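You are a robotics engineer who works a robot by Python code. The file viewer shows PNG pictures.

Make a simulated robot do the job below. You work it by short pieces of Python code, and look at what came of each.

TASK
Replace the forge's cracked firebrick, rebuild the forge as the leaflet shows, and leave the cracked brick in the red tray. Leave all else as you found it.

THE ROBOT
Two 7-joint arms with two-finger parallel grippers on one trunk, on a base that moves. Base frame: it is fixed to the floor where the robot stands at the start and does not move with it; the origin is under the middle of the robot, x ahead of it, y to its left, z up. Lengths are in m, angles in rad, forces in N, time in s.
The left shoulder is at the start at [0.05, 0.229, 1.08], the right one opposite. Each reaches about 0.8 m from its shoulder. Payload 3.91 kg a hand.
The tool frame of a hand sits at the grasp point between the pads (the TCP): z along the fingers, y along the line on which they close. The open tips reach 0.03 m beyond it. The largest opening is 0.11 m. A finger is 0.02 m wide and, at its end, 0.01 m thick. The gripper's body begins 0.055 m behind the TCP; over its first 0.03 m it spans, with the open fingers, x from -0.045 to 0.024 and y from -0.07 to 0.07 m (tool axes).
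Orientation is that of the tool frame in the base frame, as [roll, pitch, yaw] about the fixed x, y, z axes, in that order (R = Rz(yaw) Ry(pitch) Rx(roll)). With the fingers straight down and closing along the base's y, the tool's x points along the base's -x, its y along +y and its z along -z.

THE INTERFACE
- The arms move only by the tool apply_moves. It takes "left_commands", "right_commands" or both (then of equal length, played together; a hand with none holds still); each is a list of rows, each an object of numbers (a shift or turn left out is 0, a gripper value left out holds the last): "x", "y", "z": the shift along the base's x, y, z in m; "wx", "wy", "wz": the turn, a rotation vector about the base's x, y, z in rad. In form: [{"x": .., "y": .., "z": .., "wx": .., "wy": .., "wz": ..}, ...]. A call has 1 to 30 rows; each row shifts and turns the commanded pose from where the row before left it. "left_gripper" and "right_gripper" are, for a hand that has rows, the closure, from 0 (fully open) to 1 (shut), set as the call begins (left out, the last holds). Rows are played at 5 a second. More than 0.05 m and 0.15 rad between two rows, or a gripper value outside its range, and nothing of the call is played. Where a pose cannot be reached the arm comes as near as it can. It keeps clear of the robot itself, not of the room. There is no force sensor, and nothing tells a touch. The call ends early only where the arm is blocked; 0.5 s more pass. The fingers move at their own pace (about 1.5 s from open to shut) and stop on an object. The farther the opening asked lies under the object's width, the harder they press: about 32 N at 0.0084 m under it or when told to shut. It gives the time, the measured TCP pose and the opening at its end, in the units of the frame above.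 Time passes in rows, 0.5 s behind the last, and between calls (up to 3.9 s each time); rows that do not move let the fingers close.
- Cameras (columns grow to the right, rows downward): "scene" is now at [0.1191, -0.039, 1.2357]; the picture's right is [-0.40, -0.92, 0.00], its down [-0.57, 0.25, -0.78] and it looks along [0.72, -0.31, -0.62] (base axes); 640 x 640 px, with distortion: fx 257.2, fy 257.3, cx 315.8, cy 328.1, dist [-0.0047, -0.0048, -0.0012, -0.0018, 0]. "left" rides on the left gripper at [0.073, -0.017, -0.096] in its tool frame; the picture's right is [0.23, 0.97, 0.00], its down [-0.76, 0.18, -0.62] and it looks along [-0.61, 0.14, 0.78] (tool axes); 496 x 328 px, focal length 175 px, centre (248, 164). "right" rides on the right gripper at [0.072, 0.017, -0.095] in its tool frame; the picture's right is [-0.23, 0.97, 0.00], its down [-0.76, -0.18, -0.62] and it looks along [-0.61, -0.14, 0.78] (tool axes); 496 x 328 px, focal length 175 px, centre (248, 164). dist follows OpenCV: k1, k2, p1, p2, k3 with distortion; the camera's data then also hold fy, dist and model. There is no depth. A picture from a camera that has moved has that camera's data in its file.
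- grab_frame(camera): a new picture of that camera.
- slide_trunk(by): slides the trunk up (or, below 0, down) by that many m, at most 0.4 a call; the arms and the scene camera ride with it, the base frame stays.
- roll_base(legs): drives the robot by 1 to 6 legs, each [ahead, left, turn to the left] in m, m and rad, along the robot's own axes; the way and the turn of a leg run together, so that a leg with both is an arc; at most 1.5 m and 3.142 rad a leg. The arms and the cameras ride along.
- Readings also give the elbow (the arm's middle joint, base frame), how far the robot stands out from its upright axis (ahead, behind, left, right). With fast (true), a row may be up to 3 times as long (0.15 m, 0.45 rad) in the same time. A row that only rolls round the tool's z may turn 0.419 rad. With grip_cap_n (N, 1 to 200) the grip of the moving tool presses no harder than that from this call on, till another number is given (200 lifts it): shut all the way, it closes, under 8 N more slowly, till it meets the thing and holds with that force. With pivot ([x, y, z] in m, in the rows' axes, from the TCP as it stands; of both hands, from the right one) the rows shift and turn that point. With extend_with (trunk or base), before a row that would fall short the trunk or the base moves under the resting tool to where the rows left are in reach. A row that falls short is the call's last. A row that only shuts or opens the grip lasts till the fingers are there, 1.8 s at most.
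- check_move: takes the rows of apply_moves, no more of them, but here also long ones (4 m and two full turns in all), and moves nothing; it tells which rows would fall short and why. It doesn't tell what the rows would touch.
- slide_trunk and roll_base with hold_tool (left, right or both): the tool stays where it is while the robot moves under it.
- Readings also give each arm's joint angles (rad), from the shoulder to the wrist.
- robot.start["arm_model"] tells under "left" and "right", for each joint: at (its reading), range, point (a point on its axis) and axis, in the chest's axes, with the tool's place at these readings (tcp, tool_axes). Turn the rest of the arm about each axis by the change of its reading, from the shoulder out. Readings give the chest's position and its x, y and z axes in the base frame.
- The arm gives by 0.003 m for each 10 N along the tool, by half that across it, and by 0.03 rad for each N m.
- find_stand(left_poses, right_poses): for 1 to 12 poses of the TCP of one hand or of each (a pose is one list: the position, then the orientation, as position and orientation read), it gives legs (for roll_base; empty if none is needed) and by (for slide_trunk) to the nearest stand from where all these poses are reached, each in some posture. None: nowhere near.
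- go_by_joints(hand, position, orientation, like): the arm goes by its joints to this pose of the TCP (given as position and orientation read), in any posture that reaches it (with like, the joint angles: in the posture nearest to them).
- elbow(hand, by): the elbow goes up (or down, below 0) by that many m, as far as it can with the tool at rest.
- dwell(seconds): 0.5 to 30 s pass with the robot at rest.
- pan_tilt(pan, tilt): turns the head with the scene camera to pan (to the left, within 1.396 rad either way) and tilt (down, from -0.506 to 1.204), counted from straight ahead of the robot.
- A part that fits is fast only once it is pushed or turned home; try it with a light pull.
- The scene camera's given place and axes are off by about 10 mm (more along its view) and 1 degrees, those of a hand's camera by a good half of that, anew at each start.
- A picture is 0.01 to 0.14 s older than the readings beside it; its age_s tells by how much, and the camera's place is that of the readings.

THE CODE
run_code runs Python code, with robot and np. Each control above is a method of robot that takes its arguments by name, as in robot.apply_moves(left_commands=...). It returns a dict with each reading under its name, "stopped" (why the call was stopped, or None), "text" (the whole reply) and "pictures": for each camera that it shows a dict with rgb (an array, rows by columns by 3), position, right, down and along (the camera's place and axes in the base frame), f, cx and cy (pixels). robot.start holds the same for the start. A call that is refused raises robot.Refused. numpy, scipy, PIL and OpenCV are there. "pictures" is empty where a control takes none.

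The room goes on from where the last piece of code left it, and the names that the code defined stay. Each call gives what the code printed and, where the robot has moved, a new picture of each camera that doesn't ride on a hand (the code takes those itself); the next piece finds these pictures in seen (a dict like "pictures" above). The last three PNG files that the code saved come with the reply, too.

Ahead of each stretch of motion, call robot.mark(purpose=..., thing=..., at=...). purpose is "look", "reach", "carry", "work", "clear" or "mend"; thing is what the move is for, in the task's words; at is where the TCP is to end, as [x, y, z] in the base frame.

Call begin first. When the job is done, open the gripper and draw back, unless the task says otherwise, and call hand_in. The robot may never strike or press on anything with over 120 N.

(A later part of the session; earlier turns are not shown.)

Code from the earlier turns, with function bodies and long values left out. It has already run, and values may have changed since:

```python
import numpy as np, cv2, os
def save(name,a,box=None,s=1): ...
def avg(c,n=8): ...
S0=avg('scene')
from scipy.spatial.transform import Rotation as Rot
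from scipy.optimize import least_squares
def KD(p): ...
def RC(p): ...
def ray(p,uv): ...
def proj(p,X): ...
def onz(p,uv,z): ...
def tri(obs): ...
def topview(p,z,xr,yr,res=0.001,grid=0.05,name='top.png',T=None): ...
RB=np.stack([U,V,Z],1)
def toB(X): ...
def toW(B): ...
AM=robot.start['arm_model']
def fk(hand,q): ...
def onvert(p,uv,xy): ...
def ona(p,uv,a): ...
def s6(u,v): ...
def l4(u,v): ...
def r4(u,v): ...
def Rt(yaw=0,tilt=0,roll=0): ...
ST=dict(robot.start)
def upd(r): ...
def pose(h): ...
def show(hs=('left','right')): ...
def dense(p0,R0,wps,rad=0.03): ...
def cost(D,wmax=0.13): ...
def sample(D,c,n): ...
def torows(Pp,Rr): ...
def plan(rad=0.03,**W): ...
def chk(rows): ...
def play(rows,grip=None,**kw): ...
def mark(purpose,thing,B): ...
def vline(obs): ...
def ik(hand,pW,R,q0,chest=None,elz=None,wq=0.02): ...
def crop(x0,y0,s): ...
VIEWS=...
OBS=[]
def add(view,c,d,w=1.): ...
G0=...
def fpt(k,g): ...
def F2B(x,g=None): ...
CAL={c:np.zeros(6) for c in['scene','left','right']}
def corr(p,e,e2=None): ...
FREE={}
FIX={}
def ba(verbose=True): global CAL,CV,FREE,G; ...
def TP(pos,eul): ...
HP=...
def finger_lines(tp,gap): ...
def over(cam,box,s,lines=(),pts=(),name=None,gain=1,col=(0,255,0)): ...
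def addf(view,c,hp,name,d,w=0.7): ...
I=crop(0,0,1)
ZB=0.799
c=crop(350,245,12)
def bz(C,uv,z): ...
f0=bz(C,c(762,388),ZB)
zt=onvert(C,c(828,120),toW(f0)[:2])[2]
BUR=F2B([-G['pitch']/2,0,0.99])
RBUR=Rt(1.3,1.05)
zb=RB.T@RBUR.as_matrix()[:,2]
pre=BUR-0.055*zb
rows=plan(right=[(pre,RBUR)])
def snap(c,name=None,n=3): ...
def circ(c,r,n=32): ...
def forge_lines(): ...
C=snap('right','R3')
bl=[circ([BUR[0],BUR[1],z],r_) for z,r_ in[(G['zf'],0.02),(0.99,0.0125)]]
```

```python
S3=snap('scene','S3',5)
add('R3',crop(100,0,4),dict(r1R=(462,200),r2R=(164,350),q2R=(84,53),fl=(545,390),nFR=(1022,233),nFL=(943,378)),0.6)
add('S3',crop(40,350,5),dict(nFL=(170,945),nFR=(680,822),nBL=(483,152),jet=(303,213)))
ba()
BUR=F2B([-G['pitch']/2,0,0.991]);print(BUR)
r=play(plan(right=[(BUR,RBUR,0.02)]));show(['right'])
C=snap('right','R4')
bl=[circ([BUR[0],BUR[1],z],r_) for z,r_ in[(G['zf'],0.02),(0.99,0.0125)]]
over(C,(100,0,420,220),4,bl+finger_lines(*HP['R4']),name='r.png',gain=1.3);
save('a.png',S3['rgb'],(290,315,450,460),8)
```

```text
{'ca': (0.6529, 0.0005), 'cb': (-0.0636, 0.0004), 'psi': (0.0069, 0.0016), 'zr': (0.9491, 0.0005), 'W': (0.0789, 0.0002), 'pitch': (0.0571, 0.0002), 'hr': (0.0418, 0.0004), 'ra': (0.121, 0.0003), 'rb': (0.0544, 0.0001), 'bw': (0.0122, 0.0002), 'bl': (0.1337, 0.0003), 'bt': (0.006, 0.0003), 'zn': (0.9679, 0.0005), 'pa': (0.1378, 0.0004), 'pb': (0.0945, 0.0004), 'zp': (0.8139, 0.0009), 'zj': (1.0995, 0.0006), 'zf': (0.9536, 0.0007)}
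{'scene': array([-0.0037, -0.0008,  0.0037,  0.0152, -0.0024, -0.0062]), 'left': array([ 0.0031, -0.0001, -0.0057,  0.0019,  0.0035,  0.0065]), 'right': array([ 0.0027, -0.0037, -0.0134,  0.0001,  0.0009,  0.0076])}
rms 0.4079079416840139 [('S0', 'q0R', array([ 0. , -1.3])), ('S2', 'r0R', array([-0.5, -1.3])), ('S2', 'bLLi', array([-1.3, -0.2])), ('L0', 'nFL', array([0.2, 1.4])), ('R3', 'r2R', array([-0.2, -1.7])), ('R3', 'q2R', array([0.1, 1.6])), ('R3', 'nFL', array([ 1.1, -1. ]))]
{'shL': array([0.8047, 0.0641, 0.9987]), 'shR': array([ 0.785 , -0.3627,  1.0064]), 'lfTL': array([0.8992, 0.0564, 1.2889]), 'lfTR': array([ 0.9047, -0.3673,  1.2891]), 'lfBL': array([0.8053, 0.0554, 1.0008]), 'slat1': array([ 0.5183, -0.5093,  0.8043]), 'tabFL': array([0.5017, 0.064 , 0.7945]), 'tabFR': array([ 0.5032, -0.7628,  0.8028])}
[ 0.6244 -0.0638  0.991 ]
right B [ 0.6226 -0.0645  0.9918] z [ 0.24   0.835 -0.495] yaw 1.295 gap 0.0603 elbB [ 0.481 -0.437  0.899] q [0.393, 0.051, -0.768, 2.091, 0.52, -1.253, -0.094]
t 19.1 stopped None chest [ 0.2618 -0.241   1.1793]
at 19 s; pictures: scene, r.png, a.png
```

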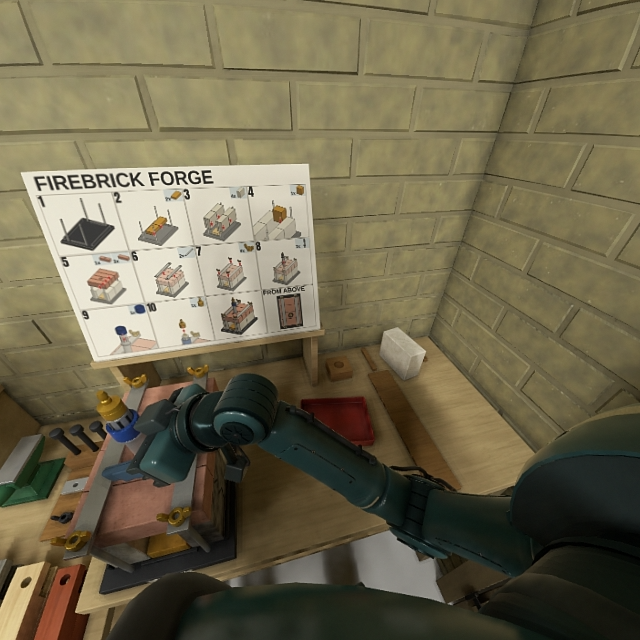

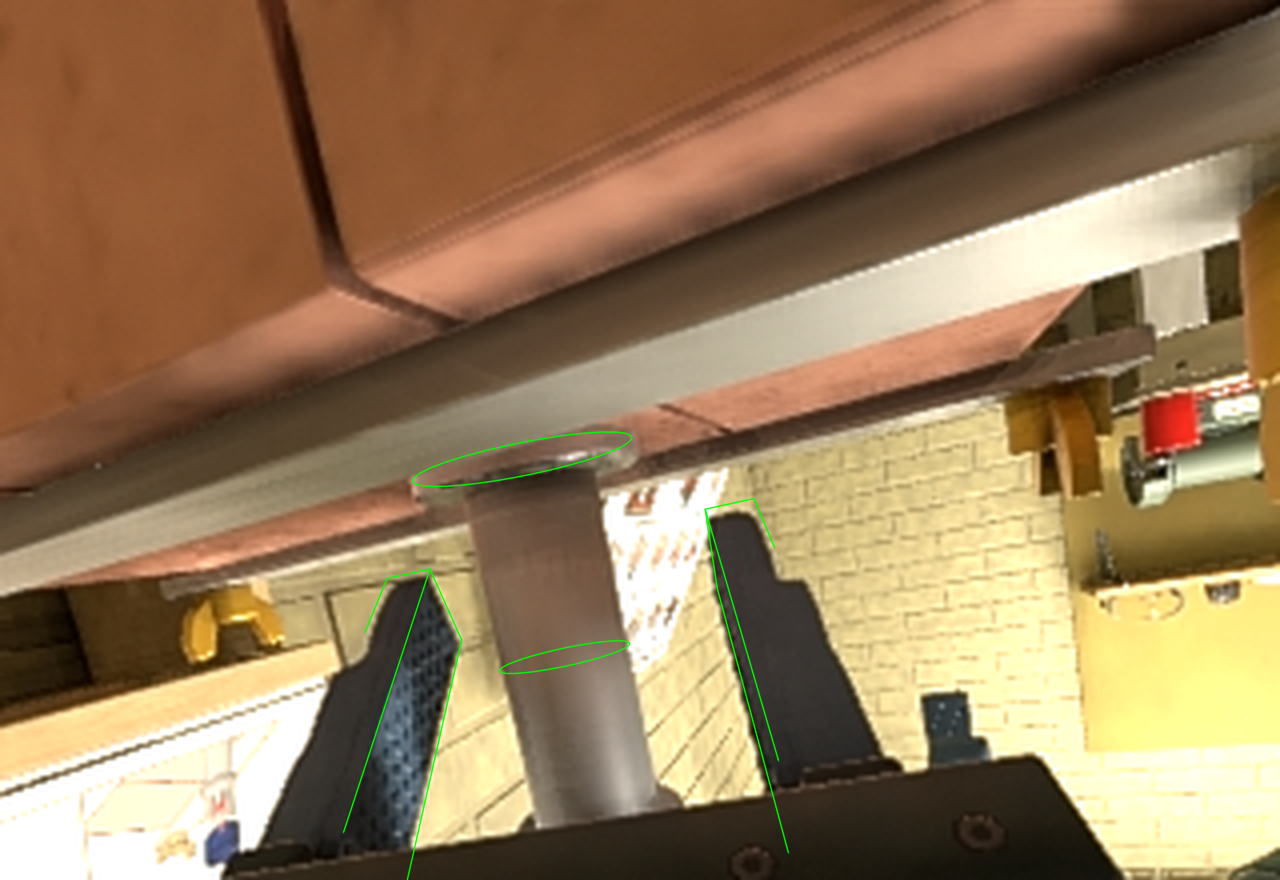

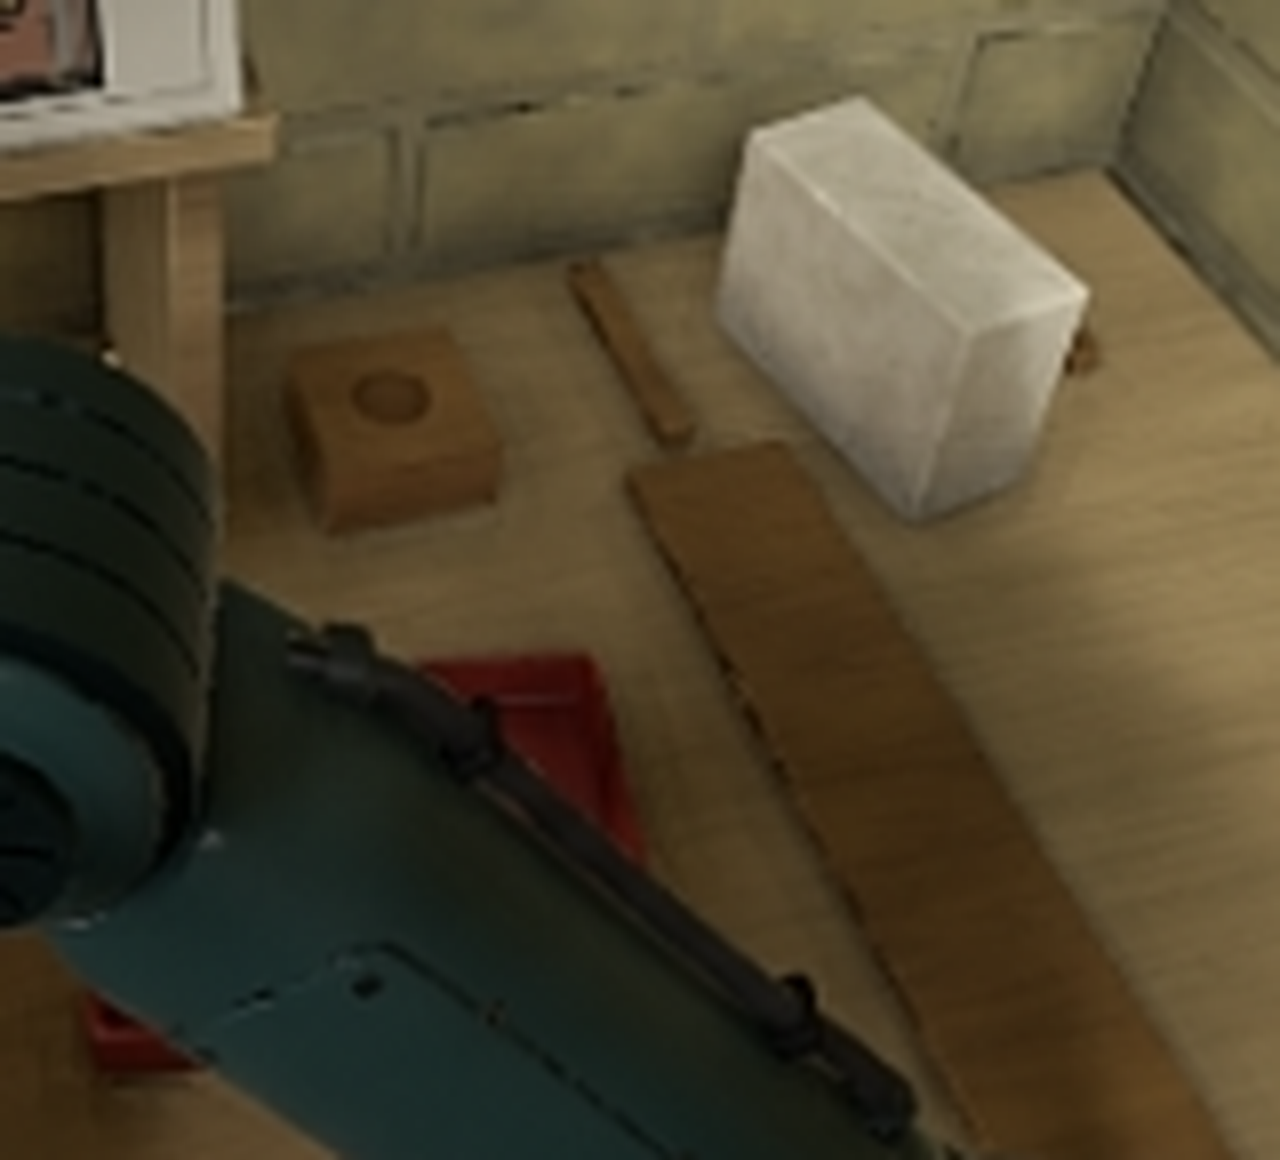

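```python
EST={h:pose(h) for h in('left','right')}   # dead-reckoned pose, nudged by the readings
LOG=[]
def plan(rad=0.03,**W):
    Ds={h:dense(*EST[h],w,rad) for h,w in W.items() if w}
    cs={h:cost(D) for h,D in Ds.items()}
    n=max(2,int(np.ceil(max(c[-1] for c in cs.values())+1.5)))
    return {h:torows(*sample(Ds[h],cs[h],n)) for h in Ds}
def fkpose(h):
    p,Rm,_,_=fk(h,np.array(ST[h+'_joint angles']));return p+CHEST,Rot.from_matrix(Rm)
CHEST=toW([0.2619,-0.2409,1.1791])
def play(rows,grip=None,gain=0.35,**kw):
    n=len(next(iter(rows.values())));k=int(np.ceil(n/30));m=int(np.ceil(n/k))
    for i in range(0,n,m):
        a={h+'_commands':r[i:i+m] for h,r in rows.items()}
        for h,g in (grip or {}).items(): a[h+'_gripper']=float(np.clip(1-g/0.11,0,1))
        r=upd(robot.apply_moves(**a,**kw))
        bad=r['stopped'] or 'short' in r['text']
        for h,rs in rows.items():
            p,R=EST[h]
            for w in rs[i:i+m]:
                p=p+[w.get(x,0) for x in'xyz'];R=Rot.from_rotvec([w.get(x,0) for x in('wx','wy','wz')])*R
            pm,Rm=pose(h);dp=pm-p;dr=(Rm*R.inv()).as_rotvec();pf,Rf=fkpose(h)
            print(' ',h,'read-est mm',(toB(dp)*1e3).round(1),'mrad',(toB(dr)*1e3).round(0),'fk-est',(toB(pf-p)*1e3).round(1),'gap',ST[h+'_finger_gap'])
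            g_=1 if bad else gain
            EST[h]=(p+g_*dp,Rot.from_rotvec(g_*dr)*R)
        if bad: print('!!',r['text']); return r
    return r
def grip(h,g,d=(0,0,0),**kw):
    d=toW(d);return play({h:[dict(x=float(d[0]),y=float(d[1]),z=float(d[2]))]},grip={h:g},**kw)
def est(h): return toB(EST[h][0])
r=grip('right',0,(0.001,0,0),grip_cap_n=200);show(['right'])
R5=snap('right','R5');BURG=(est('right'),EST['right'][1]);print(BURG[0])
mark('carry','burner',est('right')+[0,0,0.06])
r=play(plan(right=[(est('right')+[0,0,0.06],None,0.012)]));show(['right'])
R6=snap('right','R6');L3=snap('left','L3')
save('r.png',np.vstack([over(R5,(100,0,420,220),3,gain=1.3),over(R6,(100,0,420,220),3,gain=1.3)]))
over(L3,(0,0,210,210),5,name='l.png');
```

```text
right read-est mm [ 2.5  0.3 -1. ] mrad [1. 2. 0.] fk-est [ 1.2 -0.  -0.7] gap 0.0241
right B [ 0.6261 -0.0642  0.9908] z [ 0.239  0.836 -0.494] yaw 1.295 gap 0.0241 elbB [ 0.481 -0.436  0.9  ] q [0.394, 0.052, -0.766, 2.089, 0.524, -1.253, -0.096]
t 20.3 stopped None chest [ 0.262  -0.241   1.1793]
[ 0.6245 -0.0644  0.9915]
  right read-est mm [-0.3  1.7  2.2] mrad [1. 1. 0.] fk-est [ 0.2  0.2 -0.6] gap 0.0241
right B [ 0.6242 -0.0627  1.0536] z [ 0.239  0.836 -0.494] yaw 1.295 gap 0.0241 elbB [ 0.509 -0.404  0.918] q [0.518, -0.03, -0.719, 2.133, 0.552, -1.433, -0.021]
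t 22.0 stopped None chest [ 0.2621 -0.2409  1.1792]
at 22 s; pictures: scene, r.png, l.png
```

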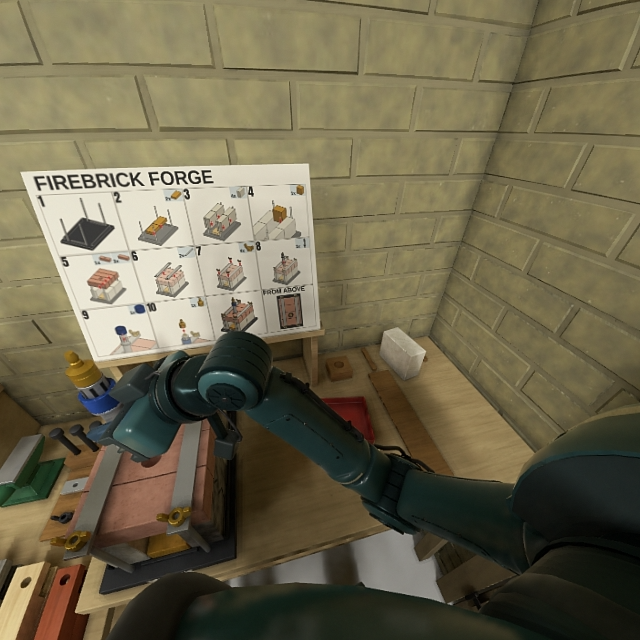

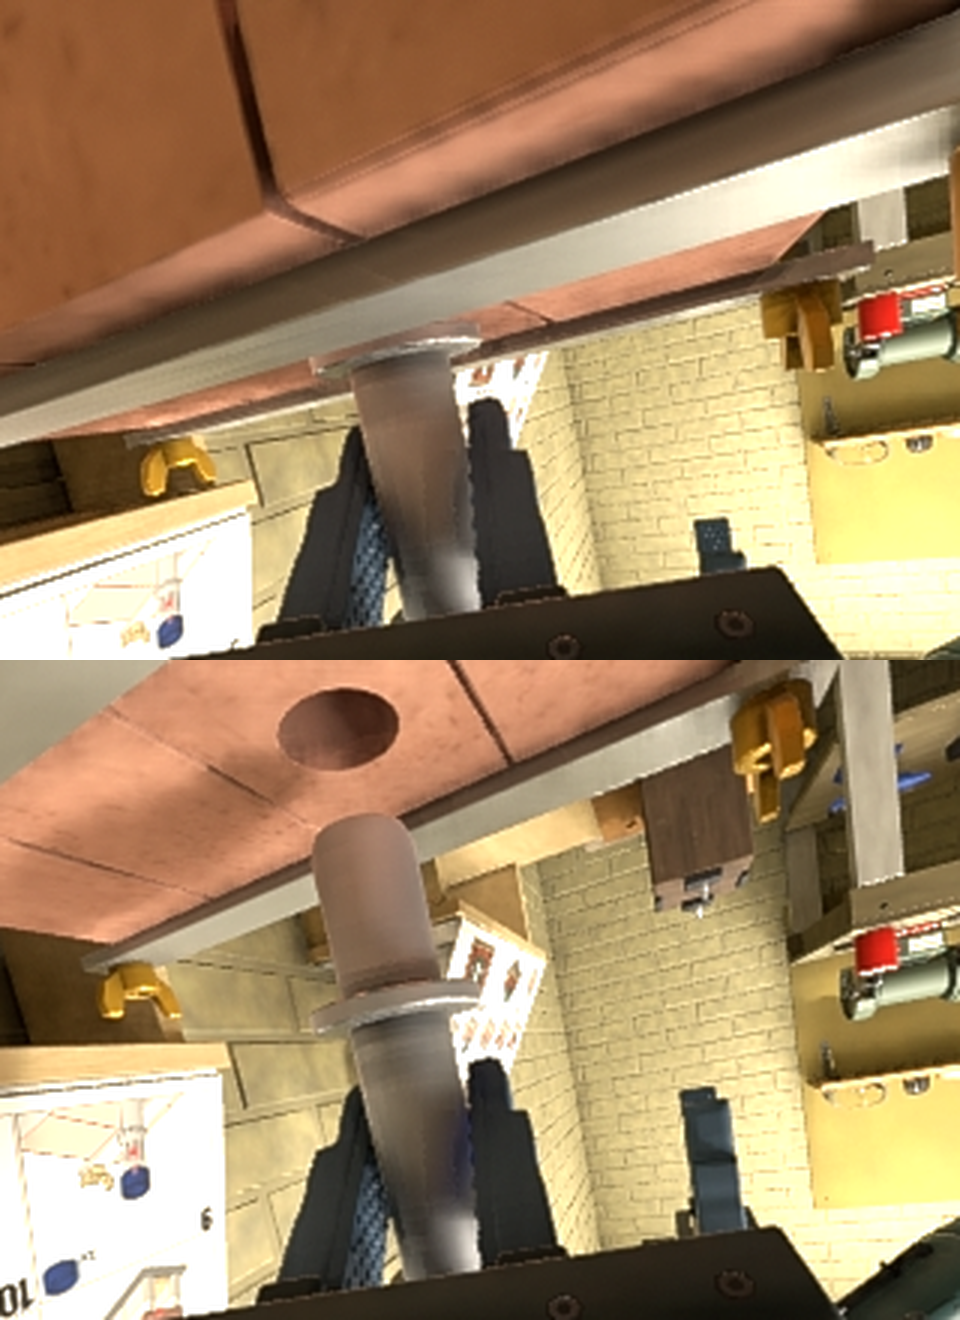

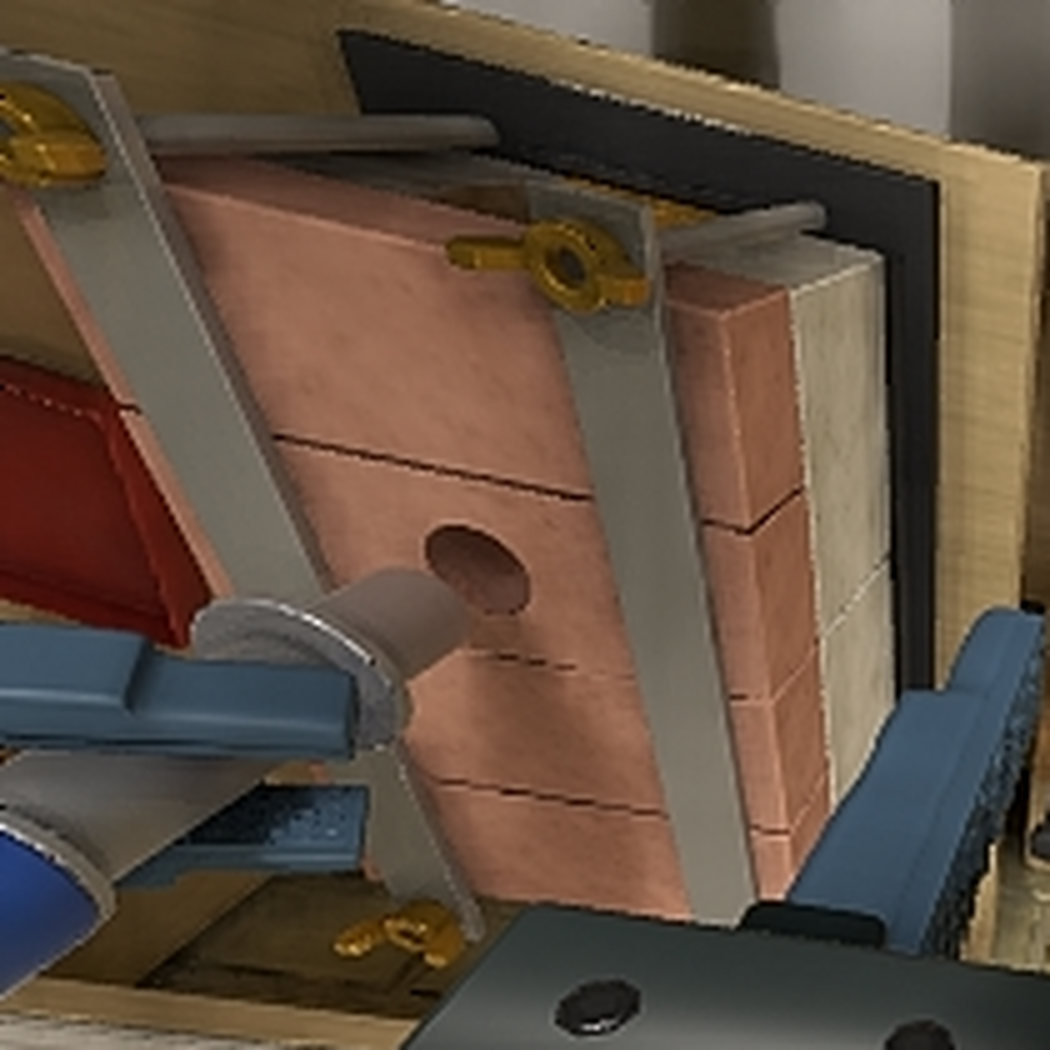

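```python
def repose(p,frm,to):
    q=dict(p);dR=(to[1]*frm[1].inv())
    q['position']=to[0]+dR.apply(np.array(p['position'])-frm[0])
    for k in('right','down','along'): q[k]=dR.apply(p[k])
    return q
def snap(c,name=None,n=3):
    p=avg(c,n)
    if c!='scene': p=repose(p,pose(c),EST[c])
    q=corr(p,CAL[c])
    if name: VIEWS[name]=(c,p);CV[name]=q
    if c!='scene' and name: HP[name]=(EST[c],ST[c+'_finger_gap'])
    return q
def play(rows,grip=None,gain=0.4,**kw):
    n=len(next(iter(rows.values())));k=int(np.ceil(n/30));m=int(np.ceil(n/k))
    for i in range(0,n,m):
        a={h+'_commands':r[i:i+m] for h,r in rows.items()}
        for h,g in (grip or {}).items(): a[h+'_gripper']=float(np.clip(1-g/0.11,0,1))
        r=upd(robot.apply_moves(**a,**kw))
        bad=r['stopped'] or 'short' in r['text']
        for h,rs in rows.items():
            p,R=EST[h]
            for w in rs[i:i+m]:
                p=p+[w.get(x,0) for x in'xyz'];R=Rot.from_rotvec([w.get(x,0) for x in('wx','wy','wz')])*R
            pm,Rm=pose(h);dp=pm-p;dr=(Rm*R.inv()).as_rotvec();pf,Rf=fkpose(h);drf=(Rf*R.inv()).as_rotvec()
            print(' ',h,'read-est mm',(toB(dp)*1e3).round(1),'mrad',(toB(dr)*1e3).round(0),'| fk-est',(toB(pf-p)*1e3).round(1),(toB(drf)*1e3).round(0),'gap',ST[h+'_finger_gap'])
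            g_=1 if bad else gain
            EST[h]=(p+g_*(0.35*dp+0.65*(pf-p)),Rot.from_rotvec(g_*(dr+drf)/2)*R)
        if bad: print('!!',r['text']); return r
    return r
EST['right']=(toW([0.6246,-0.0640,1.0513]),EST['right'][1]);EST['left']=(0.5*(pose('left')[0]+fkpose('left')[0]),pose('left')[1])
print(toB(pose('left')[0]),toB(fkpose('left')[0]))
R6=snap('right','R6')
def fitcirc(C,uvs,z):
    X=np.array([bz(C,uv,z)[:2] for uv in uvs]);A=np.c_[2*X,np.ones(len(X))];s=np.linalg.lstsq(A,(X**2).sum(1),rcond=None)[0]
    return s[:2].round(4),round(2*np.sqrt(s[2]+s[:2]@s[:2]),4)
c=crop(100,-220,3)
print(fitcirc(R6,[c(*x) for x in[(277,737),(345,689),(399,724),(335,771),(296,703),(382,756)]],G['zr']))
c=crop(0,0,5);print(fitcirc(L3,[c(*x) for x in[(425,552),(457,524),(508,545),(530,588),(497,616)]],G['zr']))
e=est('right');over(R6,(170,0,300,140),8,[circ(e+[0,0,dz],r_) for dz,r_ in[(-0.037,0.02),(-0.041,0.02),(-0.075,0.0125),(-0.08,0.0125)]]+[circ([0.6244,-0.0638,G['zr']],0.0135)],name='r.png',gain=1.3)
c=crop(290,315,8);c0=crop(350,245,12)
FREE.update(st1=np.array([.83,-.40,.8]),st2=np.array([.83,-.46,.8]),sth=np.array([.86,-.435,.825]),spA=np.array([.9,-.58,.89]),spB=np.array([.9,-.63,.89]),spC=np.array([.9,-.58,.8]),sl3=np.array([.83,-.51,.803]),pan=np.array([.82,-.36,.8]))
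add('S3',c,dict(st1=(328,534),st2=(495,499),sth=(391,396),spA=(751,133),spB=(862,96),spC=(714,312),sl3=(628,471),shR=(277,116)))
add('S0',c0,dict(st1=(345,562),st2=(540,533),sth=(415,412),spA=(828,120),spB=(950,93),spC=(762,388),sl3=(686,513)))
FREE.pop('pan');ba()
```

```text
[0.5512 0.1456 1.1003] [0.5511 0.1446 1.0997]
(array([ 0.627 , -0.0615]), np.float64(0.0283))
(array([ 0.6251, -0.0646]), np.float64(0.0283))
{'ca': (0.653, 0.0005), 'cb': (-0.0636, 0.0003), 'psi': (0.0068, 0.0016), 'zr': (0.949, 0.0005), 'W': (0.0789, 0.0002), 'pitch': (0.0572, 0.0002), 'hr': (0.0418, 0.0004), 'ra': (0.121, 0.0003), 'rb': (0.0544, 0.0001), 'bw': (0.0122, 0.0002), 'bl': (0.1337, 0.0003), 'bt': (0.006, 0.0003), 'zn': (0.9679, 0.0005), 'pa': (0.1378, 0.0004), 'pb': (0.0945, 0.0004), 'zp': (0.8139, 0.0009), 'zj': (1.0995, 0.0006), 'zf': (0.9536, 0.0007)}
{'scene': array([-0.0037, -0.0008,  0.0037,  0.0152, -0.0023, -0.0062]), 'left': array([ 0.0031, -0.0001, -0.0057,  0.0019,  0.0035,  0.0065]), 'right': array([ 0.0027, -0.0037, -0.0134,  0.0001,  0.0008,  0.0076])}
rms 0.39254050786443107 [('S0', 'q0R', array([ 0. , -1.3])), ('S2', 'r0R', array([-0.5, -1.3])), ('S2', 'bLLi', array([-1.3, -0.2])), ('L0', 'nFL', array([0.2, 1.4])), ('R3', 'r2R', array([-0.2, -1.7])), ('R3', 'q2R', array([0.1, 1.6])), ('R3', 'nFL', array([ 1.1, -1. ]))]
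{'shL': array([0.8047, 0.0641, 0.9986]), 'shR': array([ 0.8063, -0.3742,  0.9985]), 'lfTL': array([0.8993, 0.0564, 1.2889]), 'lfTR': array([ 0.9049, -0.3674,  1.289 ]), 'lfBL': array([0.8054, 0.0554, 1.0008]), 'slat1': array([ 0.5183, -0.5093,  0.8044]), 'tabFL': array([0.5017, 0.064 , 0.7945]), 'tabFR': array([ 0.504 , -0.7645,  0.8018]), 'st1': array([ 0.827 , -0.4025,  0.8009]), 'st2': array([ 0.8264, -0.4615,  0.8035]), 'sth': array([ 0.8561, -0.4321,  0.8303]), 'spA': array([ 0.8948, -0.5717,  0.8897]), 'spB': array([ 0.9063, -0.62  ,  0.8894]), 'spC': array([ 0.8956, -0.5727,  0.8033]), 'sl3': array([ 0.8299, -0.511 ,  0.8017])}
at 22 s; pictures: r.png
```

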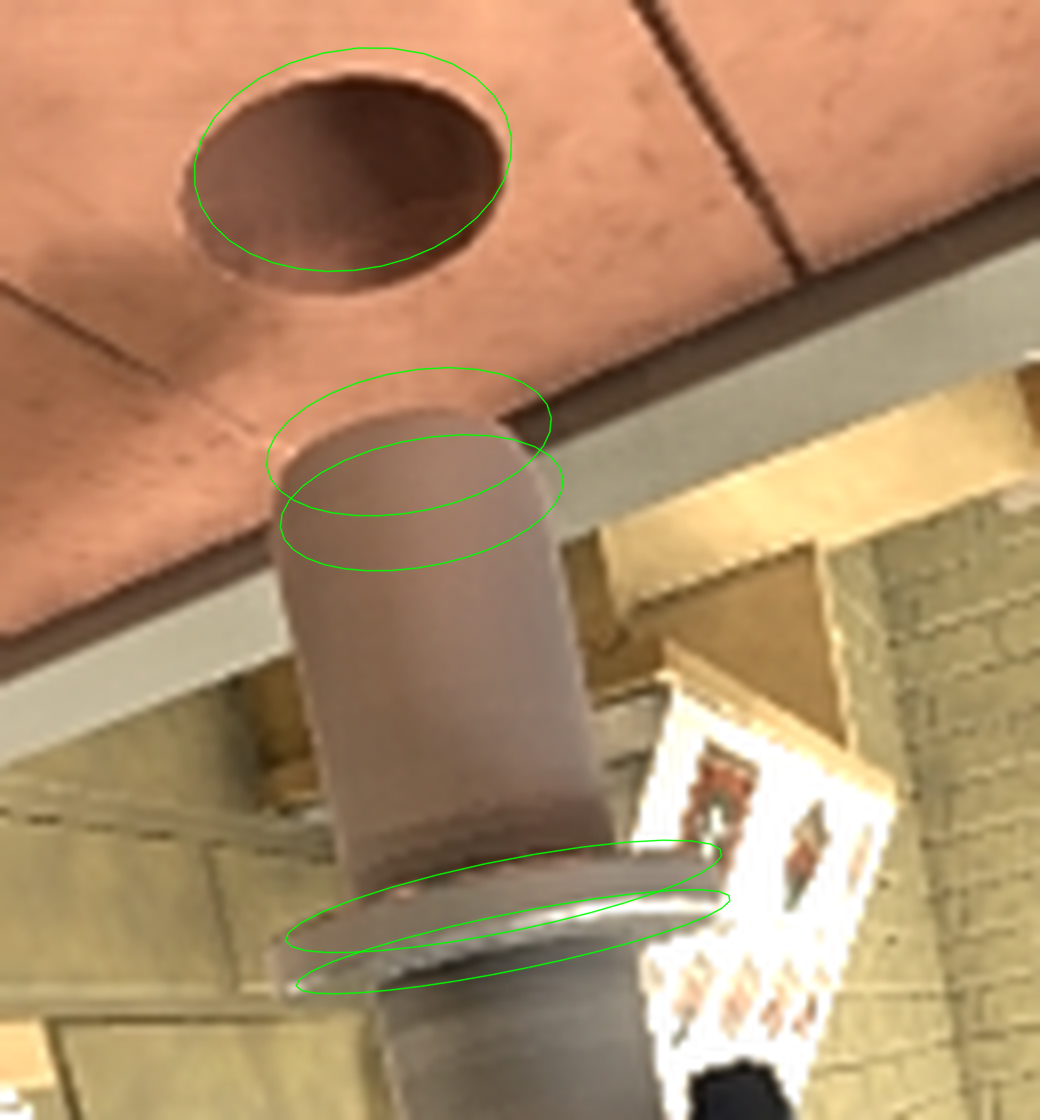

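```python
_fpt=fpt
def fpt(k,g):
    if k=='ho': return F2B([-g['pitch']/2,0,g['zr']],g)
    return _fpt(k,g)
def addcirc(view,k,C,uvs,z,w=1):
    c_,d=fitcirc(C,uvs,z);OBS.append((view,k,proj(C,toW([c_[0],c_[1],z]))[0],w));return c_,d
c=crop(170,0,8);addcirc('R6','ho',R6,[c(*x) for x in[(179,203),(230,113),(360,73),(460,97),(504,165),(450,257),(325,296),(220,268)]],G['zr'])
c=crop(0,0,5);addcirc('L3','ho',L3,[c(*x) for x in[(425,552),(457,524),(508,545),(530,588),(497,616)]],G['zr'])
add('L3',crop(0,0,5),dict(nFL=(564,268),r0L=(724,317),r1L=(752,531),r2L=(772,702),r3L=(789,833),r1R=(119,408)))
add('R6',crop(100,-220,3),dict(nFL=(770,757)),0.4)
ba()
RST=Rt(0.7,1.05)
rows=plan(right=[([0.66,-0.28,1.04],Rt(1.05,1.05)),([0.78,-0.445,0.97],RST),([0.856,-0.432,0.928],RST,0.025)],rad=0.06);print(len(rows['right']),chk(rows))
mark('carry','burner',[0.856,-0.432,0.88])
r=play(rows);show(['right'])
R7=snap('right','R7')
e=est('right');over(R7,(170,0,300,140),8,[circ(e+[0,0,dz],r_) for dz,r_ in[(-0.037,0.02),(-0.041,0.02),(-0.077,0.0125)]]+[circ(FREE['sth'],0.0135)],name='r.png',gain=1.3);
```

```text
{'ca': (0.653, 0.0005), 'cb': (-0.0637, 0.0003), 'psi': (0.0064, 0.0016), 'zr': (0.9491, 0.0005), 'W': (0.079, 0.0002), 'pitch': (0.0571, 0.0001), 'hr': (0.0419, 0.0004), 'ra': (0.121, 0.0003), 'rb': (0.0544, 0.0001), 'bw': (0.0122, 0.0002), 'bl': (0.1337, 0.0003), 'bt': (0.006, 0.0003), 'zn': (0.9679, 0.0005), 'pa': (0.1377, 0.0004), 'pb': (0.0945, 0.0004), 'zp': (0.8138, 0.0008), 'zj': (1.0996, 0.0006), 'zf': (0.9536, 0.0007)}
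{'scene': array([-0.0038, -0.0008,  0.0036,  0.0152, -0.002 , -0.006 ]), 'left': array([ 0.0031, -0.0002, -0.0057,  0.0014,  0.0035,  0.0068]), 'right': array([ 0.003 , -0.0039, -0.0138,  0.0003,  0.0003,  0.0083])}
rms 0.3918439315169583 [('S0', 'q0R', array([ 0.1, -1.3])), ('S2', 'r0R', array([-0.4, -1.4])), ('S2', 'bLLi', array([-1.3, -0.2])), ('L0', 'nFL', array([0.2, 1.5])), ('L0', 'r2R', array([-1.1, -1. ])), ('R3', 'r2R', array([-0.2, -1.5])), ('R3', 'q2R', array([0.1, 1.7])), ('R3', 'nFL', array([ 1.1, -1. ]))]
{'shL': array([0.8049, 0.0641, 0.9986]), 'shR': array([ 0.8062, -0.3743,  0.9986]), 'lfTL': array([0.8995, 0.0563, 1.289 ]), 'lfTR': array([ 0.9049, -0.3675,  1.2892]), 'lfBL': array([0.8056, 0.0553, 1.0008]), 'slat1': array([ 0.5182, -0.5095,  0.8043]), 'tabFL': array([0.5019, 0.0641, 0.7944]), 'tabFR': array([ 0.5037, -0.7642,  0.802 ]), 'st1': array([ 0.827 , -0.4027,  0.801 ]), 'st2': array([ 0.8264, -0.4617,  0.8036]), 'sth': array([ 0.8561, -0.4322,  0.8304]), 'spA': array([ 0.8947, -0.5719,  0.8899]), 'spB': array([ 0.9061, -0.6202,  0.8895]), 'spC': array([ 0.8955, -0.5729,  0.8035]), 'sl3': array([ 0.8299, -0.5111,  0.8018])}
16 every row is in reach
  right read-est mm [-1.3  0.  -0.1] mrad [ 3. -0.  6.] | fk-est [-0.9 -0.8  0.9] [ 1. -1.  3.] gap 0.0241
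right B [ 0.8547 -0.432   0.9279] z [ 0.66   0.564 -0.496] yaw 0.706 gap 0.0241 elbB [ 0.453 -0.587  0.916] q [0.218, 0.473, 0.077, 1.768, 0.991, -1.065, -0.529]
t 25.7 stopped None chest [ 0.2623 -0.2405  1.1788]
at 26 s; pictures: scene, r.png
```

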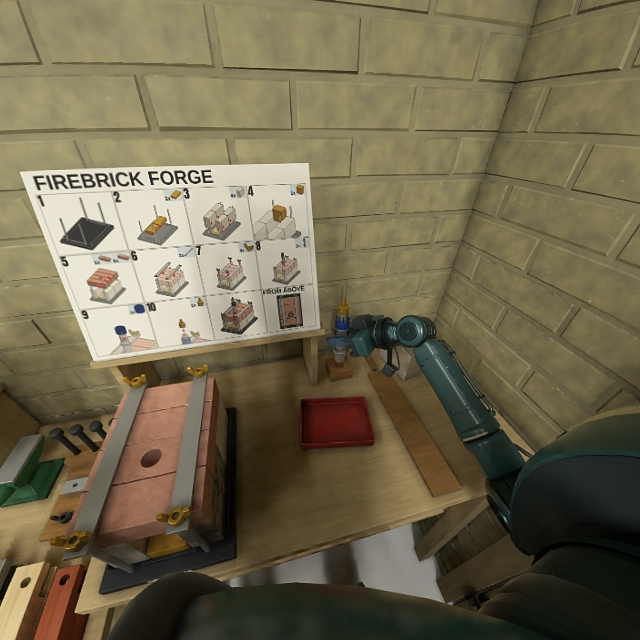

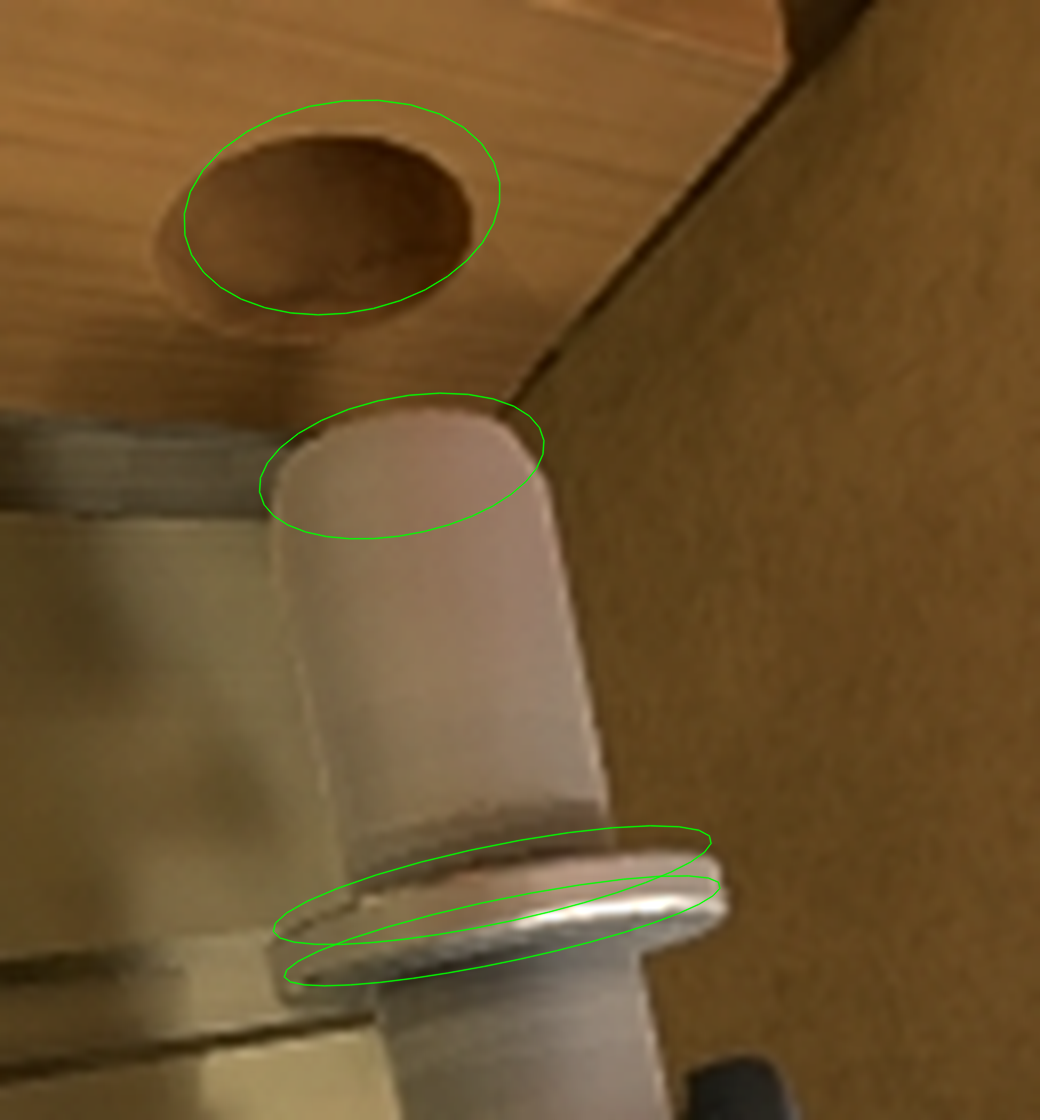

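```python
def blend(h,rd,q,chest):
    p,Rm,_,_=fk(h,np.array(q));pf=p+chest;Rf=Rot.from_matrix(Rm)
    return 0.3*rd[0]+0.7*pf,Rot.from_rotvec(0.5*(Rf*rd[1].inv()).as_rotvec())*rd[1]
CH0=np.array([0.0004,0.0,1.079])
for v,h,q,ch in[('L0','left',AM['left']['at'],CH0),('R0','right',AM['right']['at'],CH0),('L2','left',[1.854,1.333,-1.492,2.107,-1.325,1.84,-2.506],CHEST),('R2','right',[0.429,0.408,-0.169,2.454,1.157,-1.82,-0.091],CHEST),('R3','right',[0.382,0.129,-0.691,2.264,0.607,-1.377,-0.061],CHEST)]:
    rd,gap=HP[v];nw=blend(h,rd,q,ch);print(v,(toB(nw[0]-rd[0])*1e3).round(1))
    VIEWS[v]=(h,repose(VIEWS[v][1],rd,nw));HP[v]=(nw,gap)
    for k in list(FIX):
        if k.startswith('T'+v): FIX[k]=toB(nw[0]+nw[1].apply(rd[1].inv().apply(toW(FIX[k])-rd[0])))
VIEWS['L3']=('left',repose(VIEWS['L3'][1],HP['L3'][0],EST['left']))
def ba(verbose=True):
    global G,CAL,CV,FREE
    gk=list(G0);vk=[v for v in VIEWS if any(o[0]==v for o in OBS)];fkeys=list(FREE)
    x0=np.r_[[G[k] for k in gk],np.concatenate([CAL[c] for c in['scene','left','right']]),np.zeros(6*len(vk)),np.array([FREE[k] for k in fkeys]).ravel()]
    def un(x):
        g=dict(zip(gk,x));i=len(gk);cal={c:x[i+6*j:i+6*j+6] for j,c in enumerate(['scene','left','right'])};i+=18
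        ev={v:x[i+6*j:i+6*j+6] for j,v in enumerate(vk)};i+=6*len(vk)
        return g,cal,ev,{k:x[i+3*j:i+3*j+3] for j,k in enumerate(fkeys)}
    groups=[(v,own,[o for o in OBS if o[0]==v and o[1].startswith('T'+v)==own]) for v in vk for own in(False,True)]
    def f(x,det=False):
        g,cal,ev,fr=un(x);res=[];dd=[]
        for v,own,ob in groups:
            if not ob: continue
            cv_=corr(VIEWS[v][1],cal[VIEWS[v][0]],None if own else ev[v])
            X=np.array([toW(fr[o[1]] if o[1] in fr else FIX[o[1]] if o[1] in FIX else fpt(o[1],g)) for o in ob])
            e=proj(cv_,X)-np.array([o[2] for o in ob]);res.append((e*np.array([o[3] for o in ob])[:,None]/0.45).ravel())
            if det: dd+=[(v,o[1],ee.round(1)) for o,ee in zip(ob,e)]
        if det: return dd
        for c in cal: res.append(cal[c]/(np.array([.006,.006,.01,.012,.012,.012])*(1 if c=='scene' else .6)))
        for v in vk: res.append(ev[v]/np.array([.001 if v[0]=='S' else .0005]*3+[.002]*3))
        res.append([(g[k]-G0[k])/0.05 for k in gk]);res.append([(fr[k][j]-FREE[k][j])/0.2 for k in fkeys for j in range(3)])
        return np.concatenate(res)
    s=least_squares(f,x0,loss='soft_l1',f_scale=2.,x_scale=0.01,max_nfev=25)
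    G,CAL,ev,FREE=un(s.x);CV={v:corr(VIEWS[v][1],CAL[VIEWS[v][0]],ev.get(v)) for v in VIEWS}
    dd=f(s.x,True)
    if verbose:
        print({k:round(float(G[k]),4) for k in gk});print(CAL)
        print('rms',np.sqrt(np.mean([d[2]**2 for d in dd])),[d for d in dd if np.abs(d[2]).max()>1.0])
        print({v:(e[:3]*1e3).round(1) for v,e in ev.items()})
c=crop(170,0,8);H7=[c(*x) for x in[(153,255),(205,172),(335,135),(430,158),(472,220),(425,302),(295,345),(195,318)]]
print(addcirc('R7','sth',R7,H7,0.829))
add('R7',c,dict(st3=(785,62)),0.5);FREE['st3']=np.array([.827,-.403,.83]);add('S0',crop(350,245,12),dict(st3=(355,478)),0.5);add('S3',crop(290,315,8),dict(st3=(330,476)),0.5)
ba();print(FREE['sth'],FREE['st3'],est('right'))
R7=snap('right','R7b');R6c=corr(VIEWS['R6'][1],CAL['right'])
for z in[0.826,0.829,0.832]: print(z,fitcirc(R7,H7,z))
print(fitcirc(R6c,[c(*x) for x in[(179,203),(230,113),(360,73),(460,97),(504,165),(450,257),(325,296),(220,268)]],G['zr']))
S4=snap('scene','S4',5);e=est('right')
over(S4,(315,320,375,390),16,[circ(e+[0,0,dz],r_) for dz,r_ in[(-0.036,0.02),(-0.076,0.0125)]]+[circ(FREE['sth'],0.0135)],name='s.png',gain=1.6);
```

```text
L0 [ 0.8  0.4 -0.8]
R0 [ 0.5  0.5 -1.2]
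L2 [0.  0.1 0.7]
R2 [-0.5 -0.4  0. ]
R3 [-0.2  0.1  0.2]
(array([ 0.8627, -0.432 ]), np.float64(0.0284))
{'ca': 0.6537, 'cb': -0.0637, 'psi': 0.006, 'zr': 0.9493, 'W': 0.079, 'pitch': 0.0573, 'hr': 0.0419, 'ra': 0.1212, 'rb': 0.0544, 'bw': 0.0122, 'bl': 0.1339, 'bt': 0.0059, 'zn': 0.9681, 'pa': 0.1377, 'pb': 0.0945, 'zp': 0.814, 'zj': 1.0996, 'zf': 0.9539}
{'scene': array([-0.0037, -0.    ,  0.0039,  0.0177, -0.0024, -0.0051]), 'left': array([ 0.0031, -0.0003, -0.0059,  0.0003,  0.0041,  0.0062]), 'right': array([ 0.0024, -0.0037, -0.0139, -0.0018,  0.0009,  0.0095])}
rms 0.40770201156305097 [('S0', 'q0R', array([ 0.1, -1.4])), ('S2', 'r0R', array([-0.5, -1.4])), ('S2', 'bLLi', array([-1.3, -0.1])), ('L0', 'nFL', array([0.2, 1.5])), ('R2', 'TR2-1-1', array([1.1, 0.1])), ('R3', 'r2R', array([-0.1, -1.5])), ('R3', 'q2R', array([0. , 1.8])), ('R3', 'nFL', array([ 1. , -1.3]))]
{'S0': array([0.2, 0.5, 0.5]), 'S1': array([-0.3, -0.2,  0.4]), 'S2': array([-0.1, -0.5, -0.4]), 'L0': array([-0.1,  0.3, -0.5]), 'L2': array([-0.3, -0.1,  0.5]), 'R0': array([-0. ,  0.5, -0.1]), 'R2': array([-0.4, -0.1,  0.1]), 'R3': array([ 0.1, -0.3, -0.2]), 'S3': array([ 0.1,  0.2, -0.5]), 'R6': array([ 0.5, -0.6, -0.5]), 'L3': array([0., 0., 0.]), 'R7': array([ 0.1, -0.4, -0.3])}
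[ 0.8603 -0.4336  0.8303] [ 0.8318 -0.4029  0.8284] [ 0.8556 -0.4322  0.9282]
0.826 (array([ 0.868 , -0.4296]), np.float64(0.0296))
0.829 (array([ 0.8634, -0.4321]), np.float64(0.0285))
0.832 (array([ 0.8589, -0.4347]), np.float64(0.0274))
(array([ 0.6268, -0.0624]), np.float64(0.0282))
at 26 s; pictures: s.png
```

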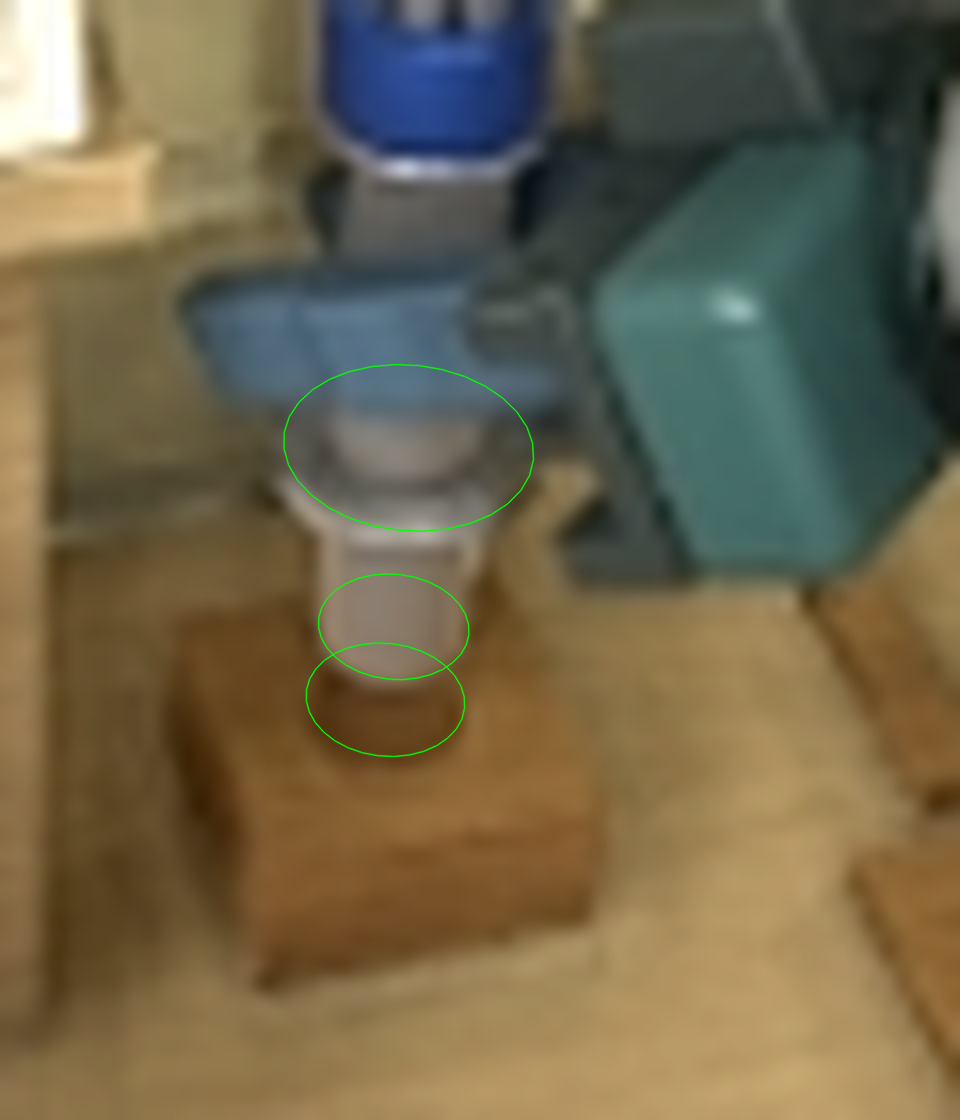

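```python
r=play(plan(right=[([0.860,-0.433,0.909],RST,0.01)]))
R8=snap('right','R8')
e=est('right');over(R8,(170,0,300,140),8,[circ(e+[0,0,dz],r_) for dz,r_ in[(-0.076,0.0125)]]+[circ(FREE['sth'],0.0135)],name='r.png',gain=1.5);
S4=snap('scene',None,5)
over(S4,(315,320,375,390),12,name='s.png',gain=1.6);
```

```text
right read-est mm [1.4 0.  0.9] mrad [ 3.  0. -3.] | fk-est [ 0.1 -0.4  0.5] [ 2.  1. -4.] gap 0.0241
at 27 s; pictures: scene, r.png, s.png
```

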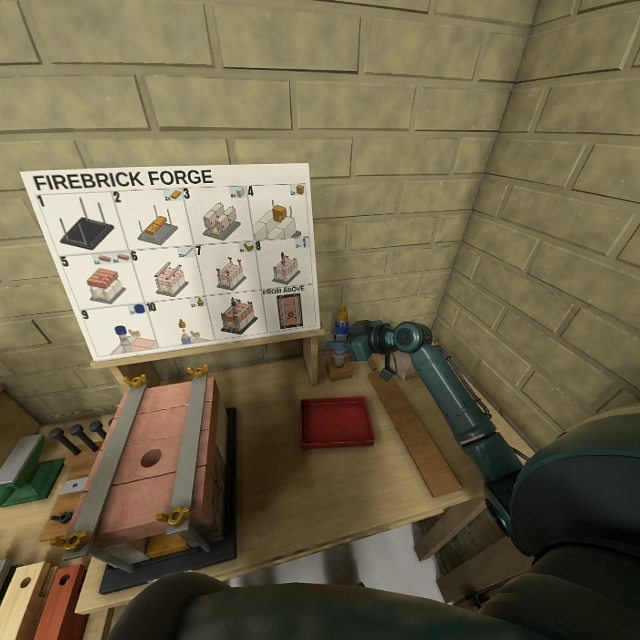

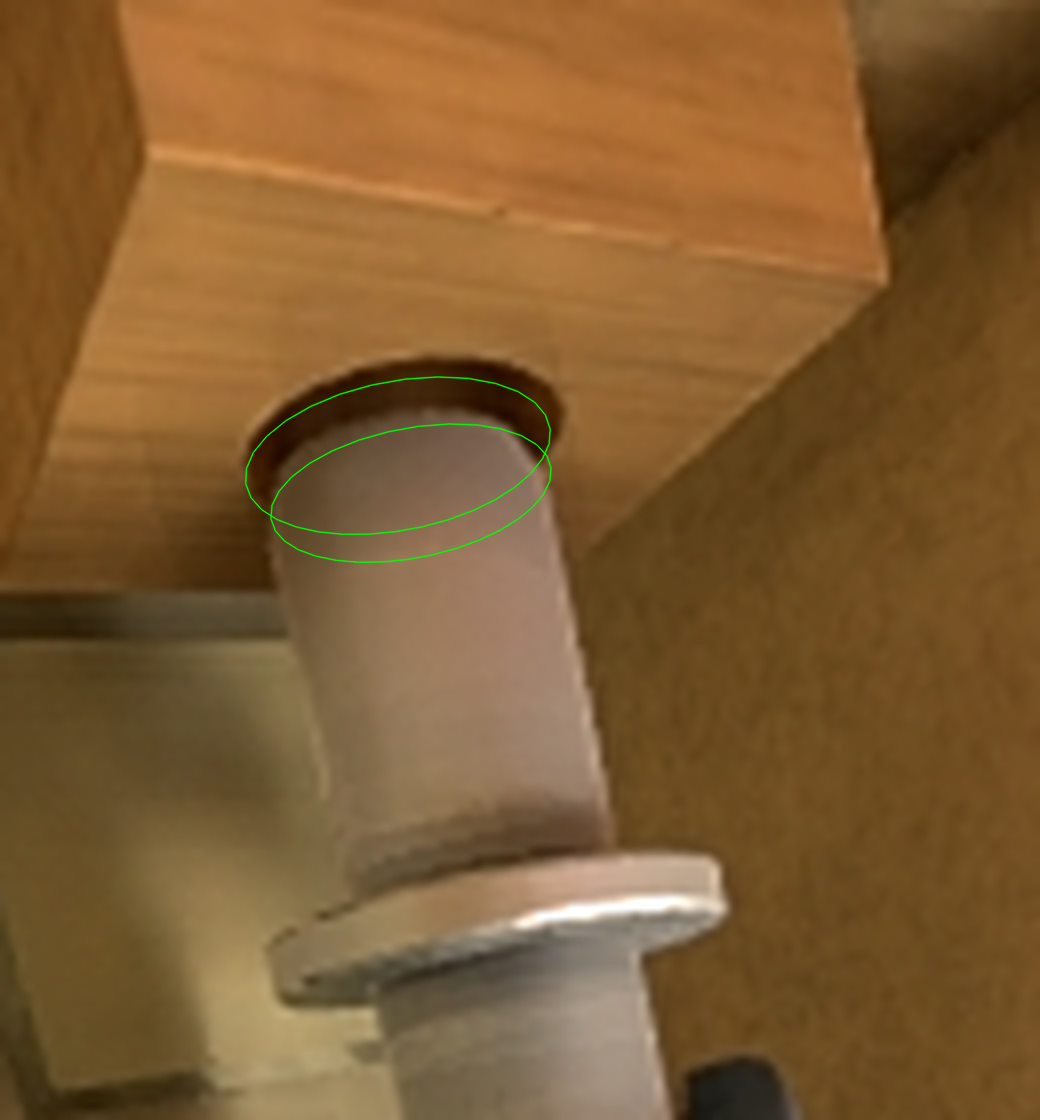

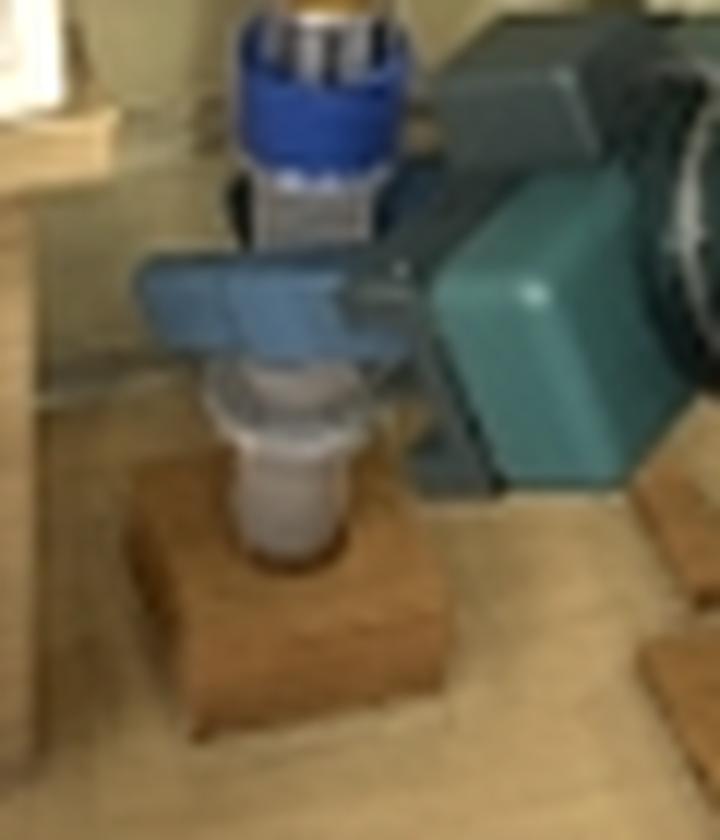

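```python
r=play(plan(right=[([0.8594,-0.4332,0.8815],RST,0.008)]),gain=0)
R8=snap('right','R9')
e=est('right');over(R8,(170,0,300,140),8,[circ(e+[0,0,dz],r_) for dz,r_ in[(-0.036,0.02)]]+[circ(FREE['sth'],0.0135)],name='r.png',gain=1.5);
```

```text
right read-est mm [ 1.  -0.1  0.3] mrad [ 3.  0. -3.] | fk-est [0.3 0.2 1.1] [ 5. -0. -4.] gap 0.0241
at 29 s; pictures: scene, r.png
```

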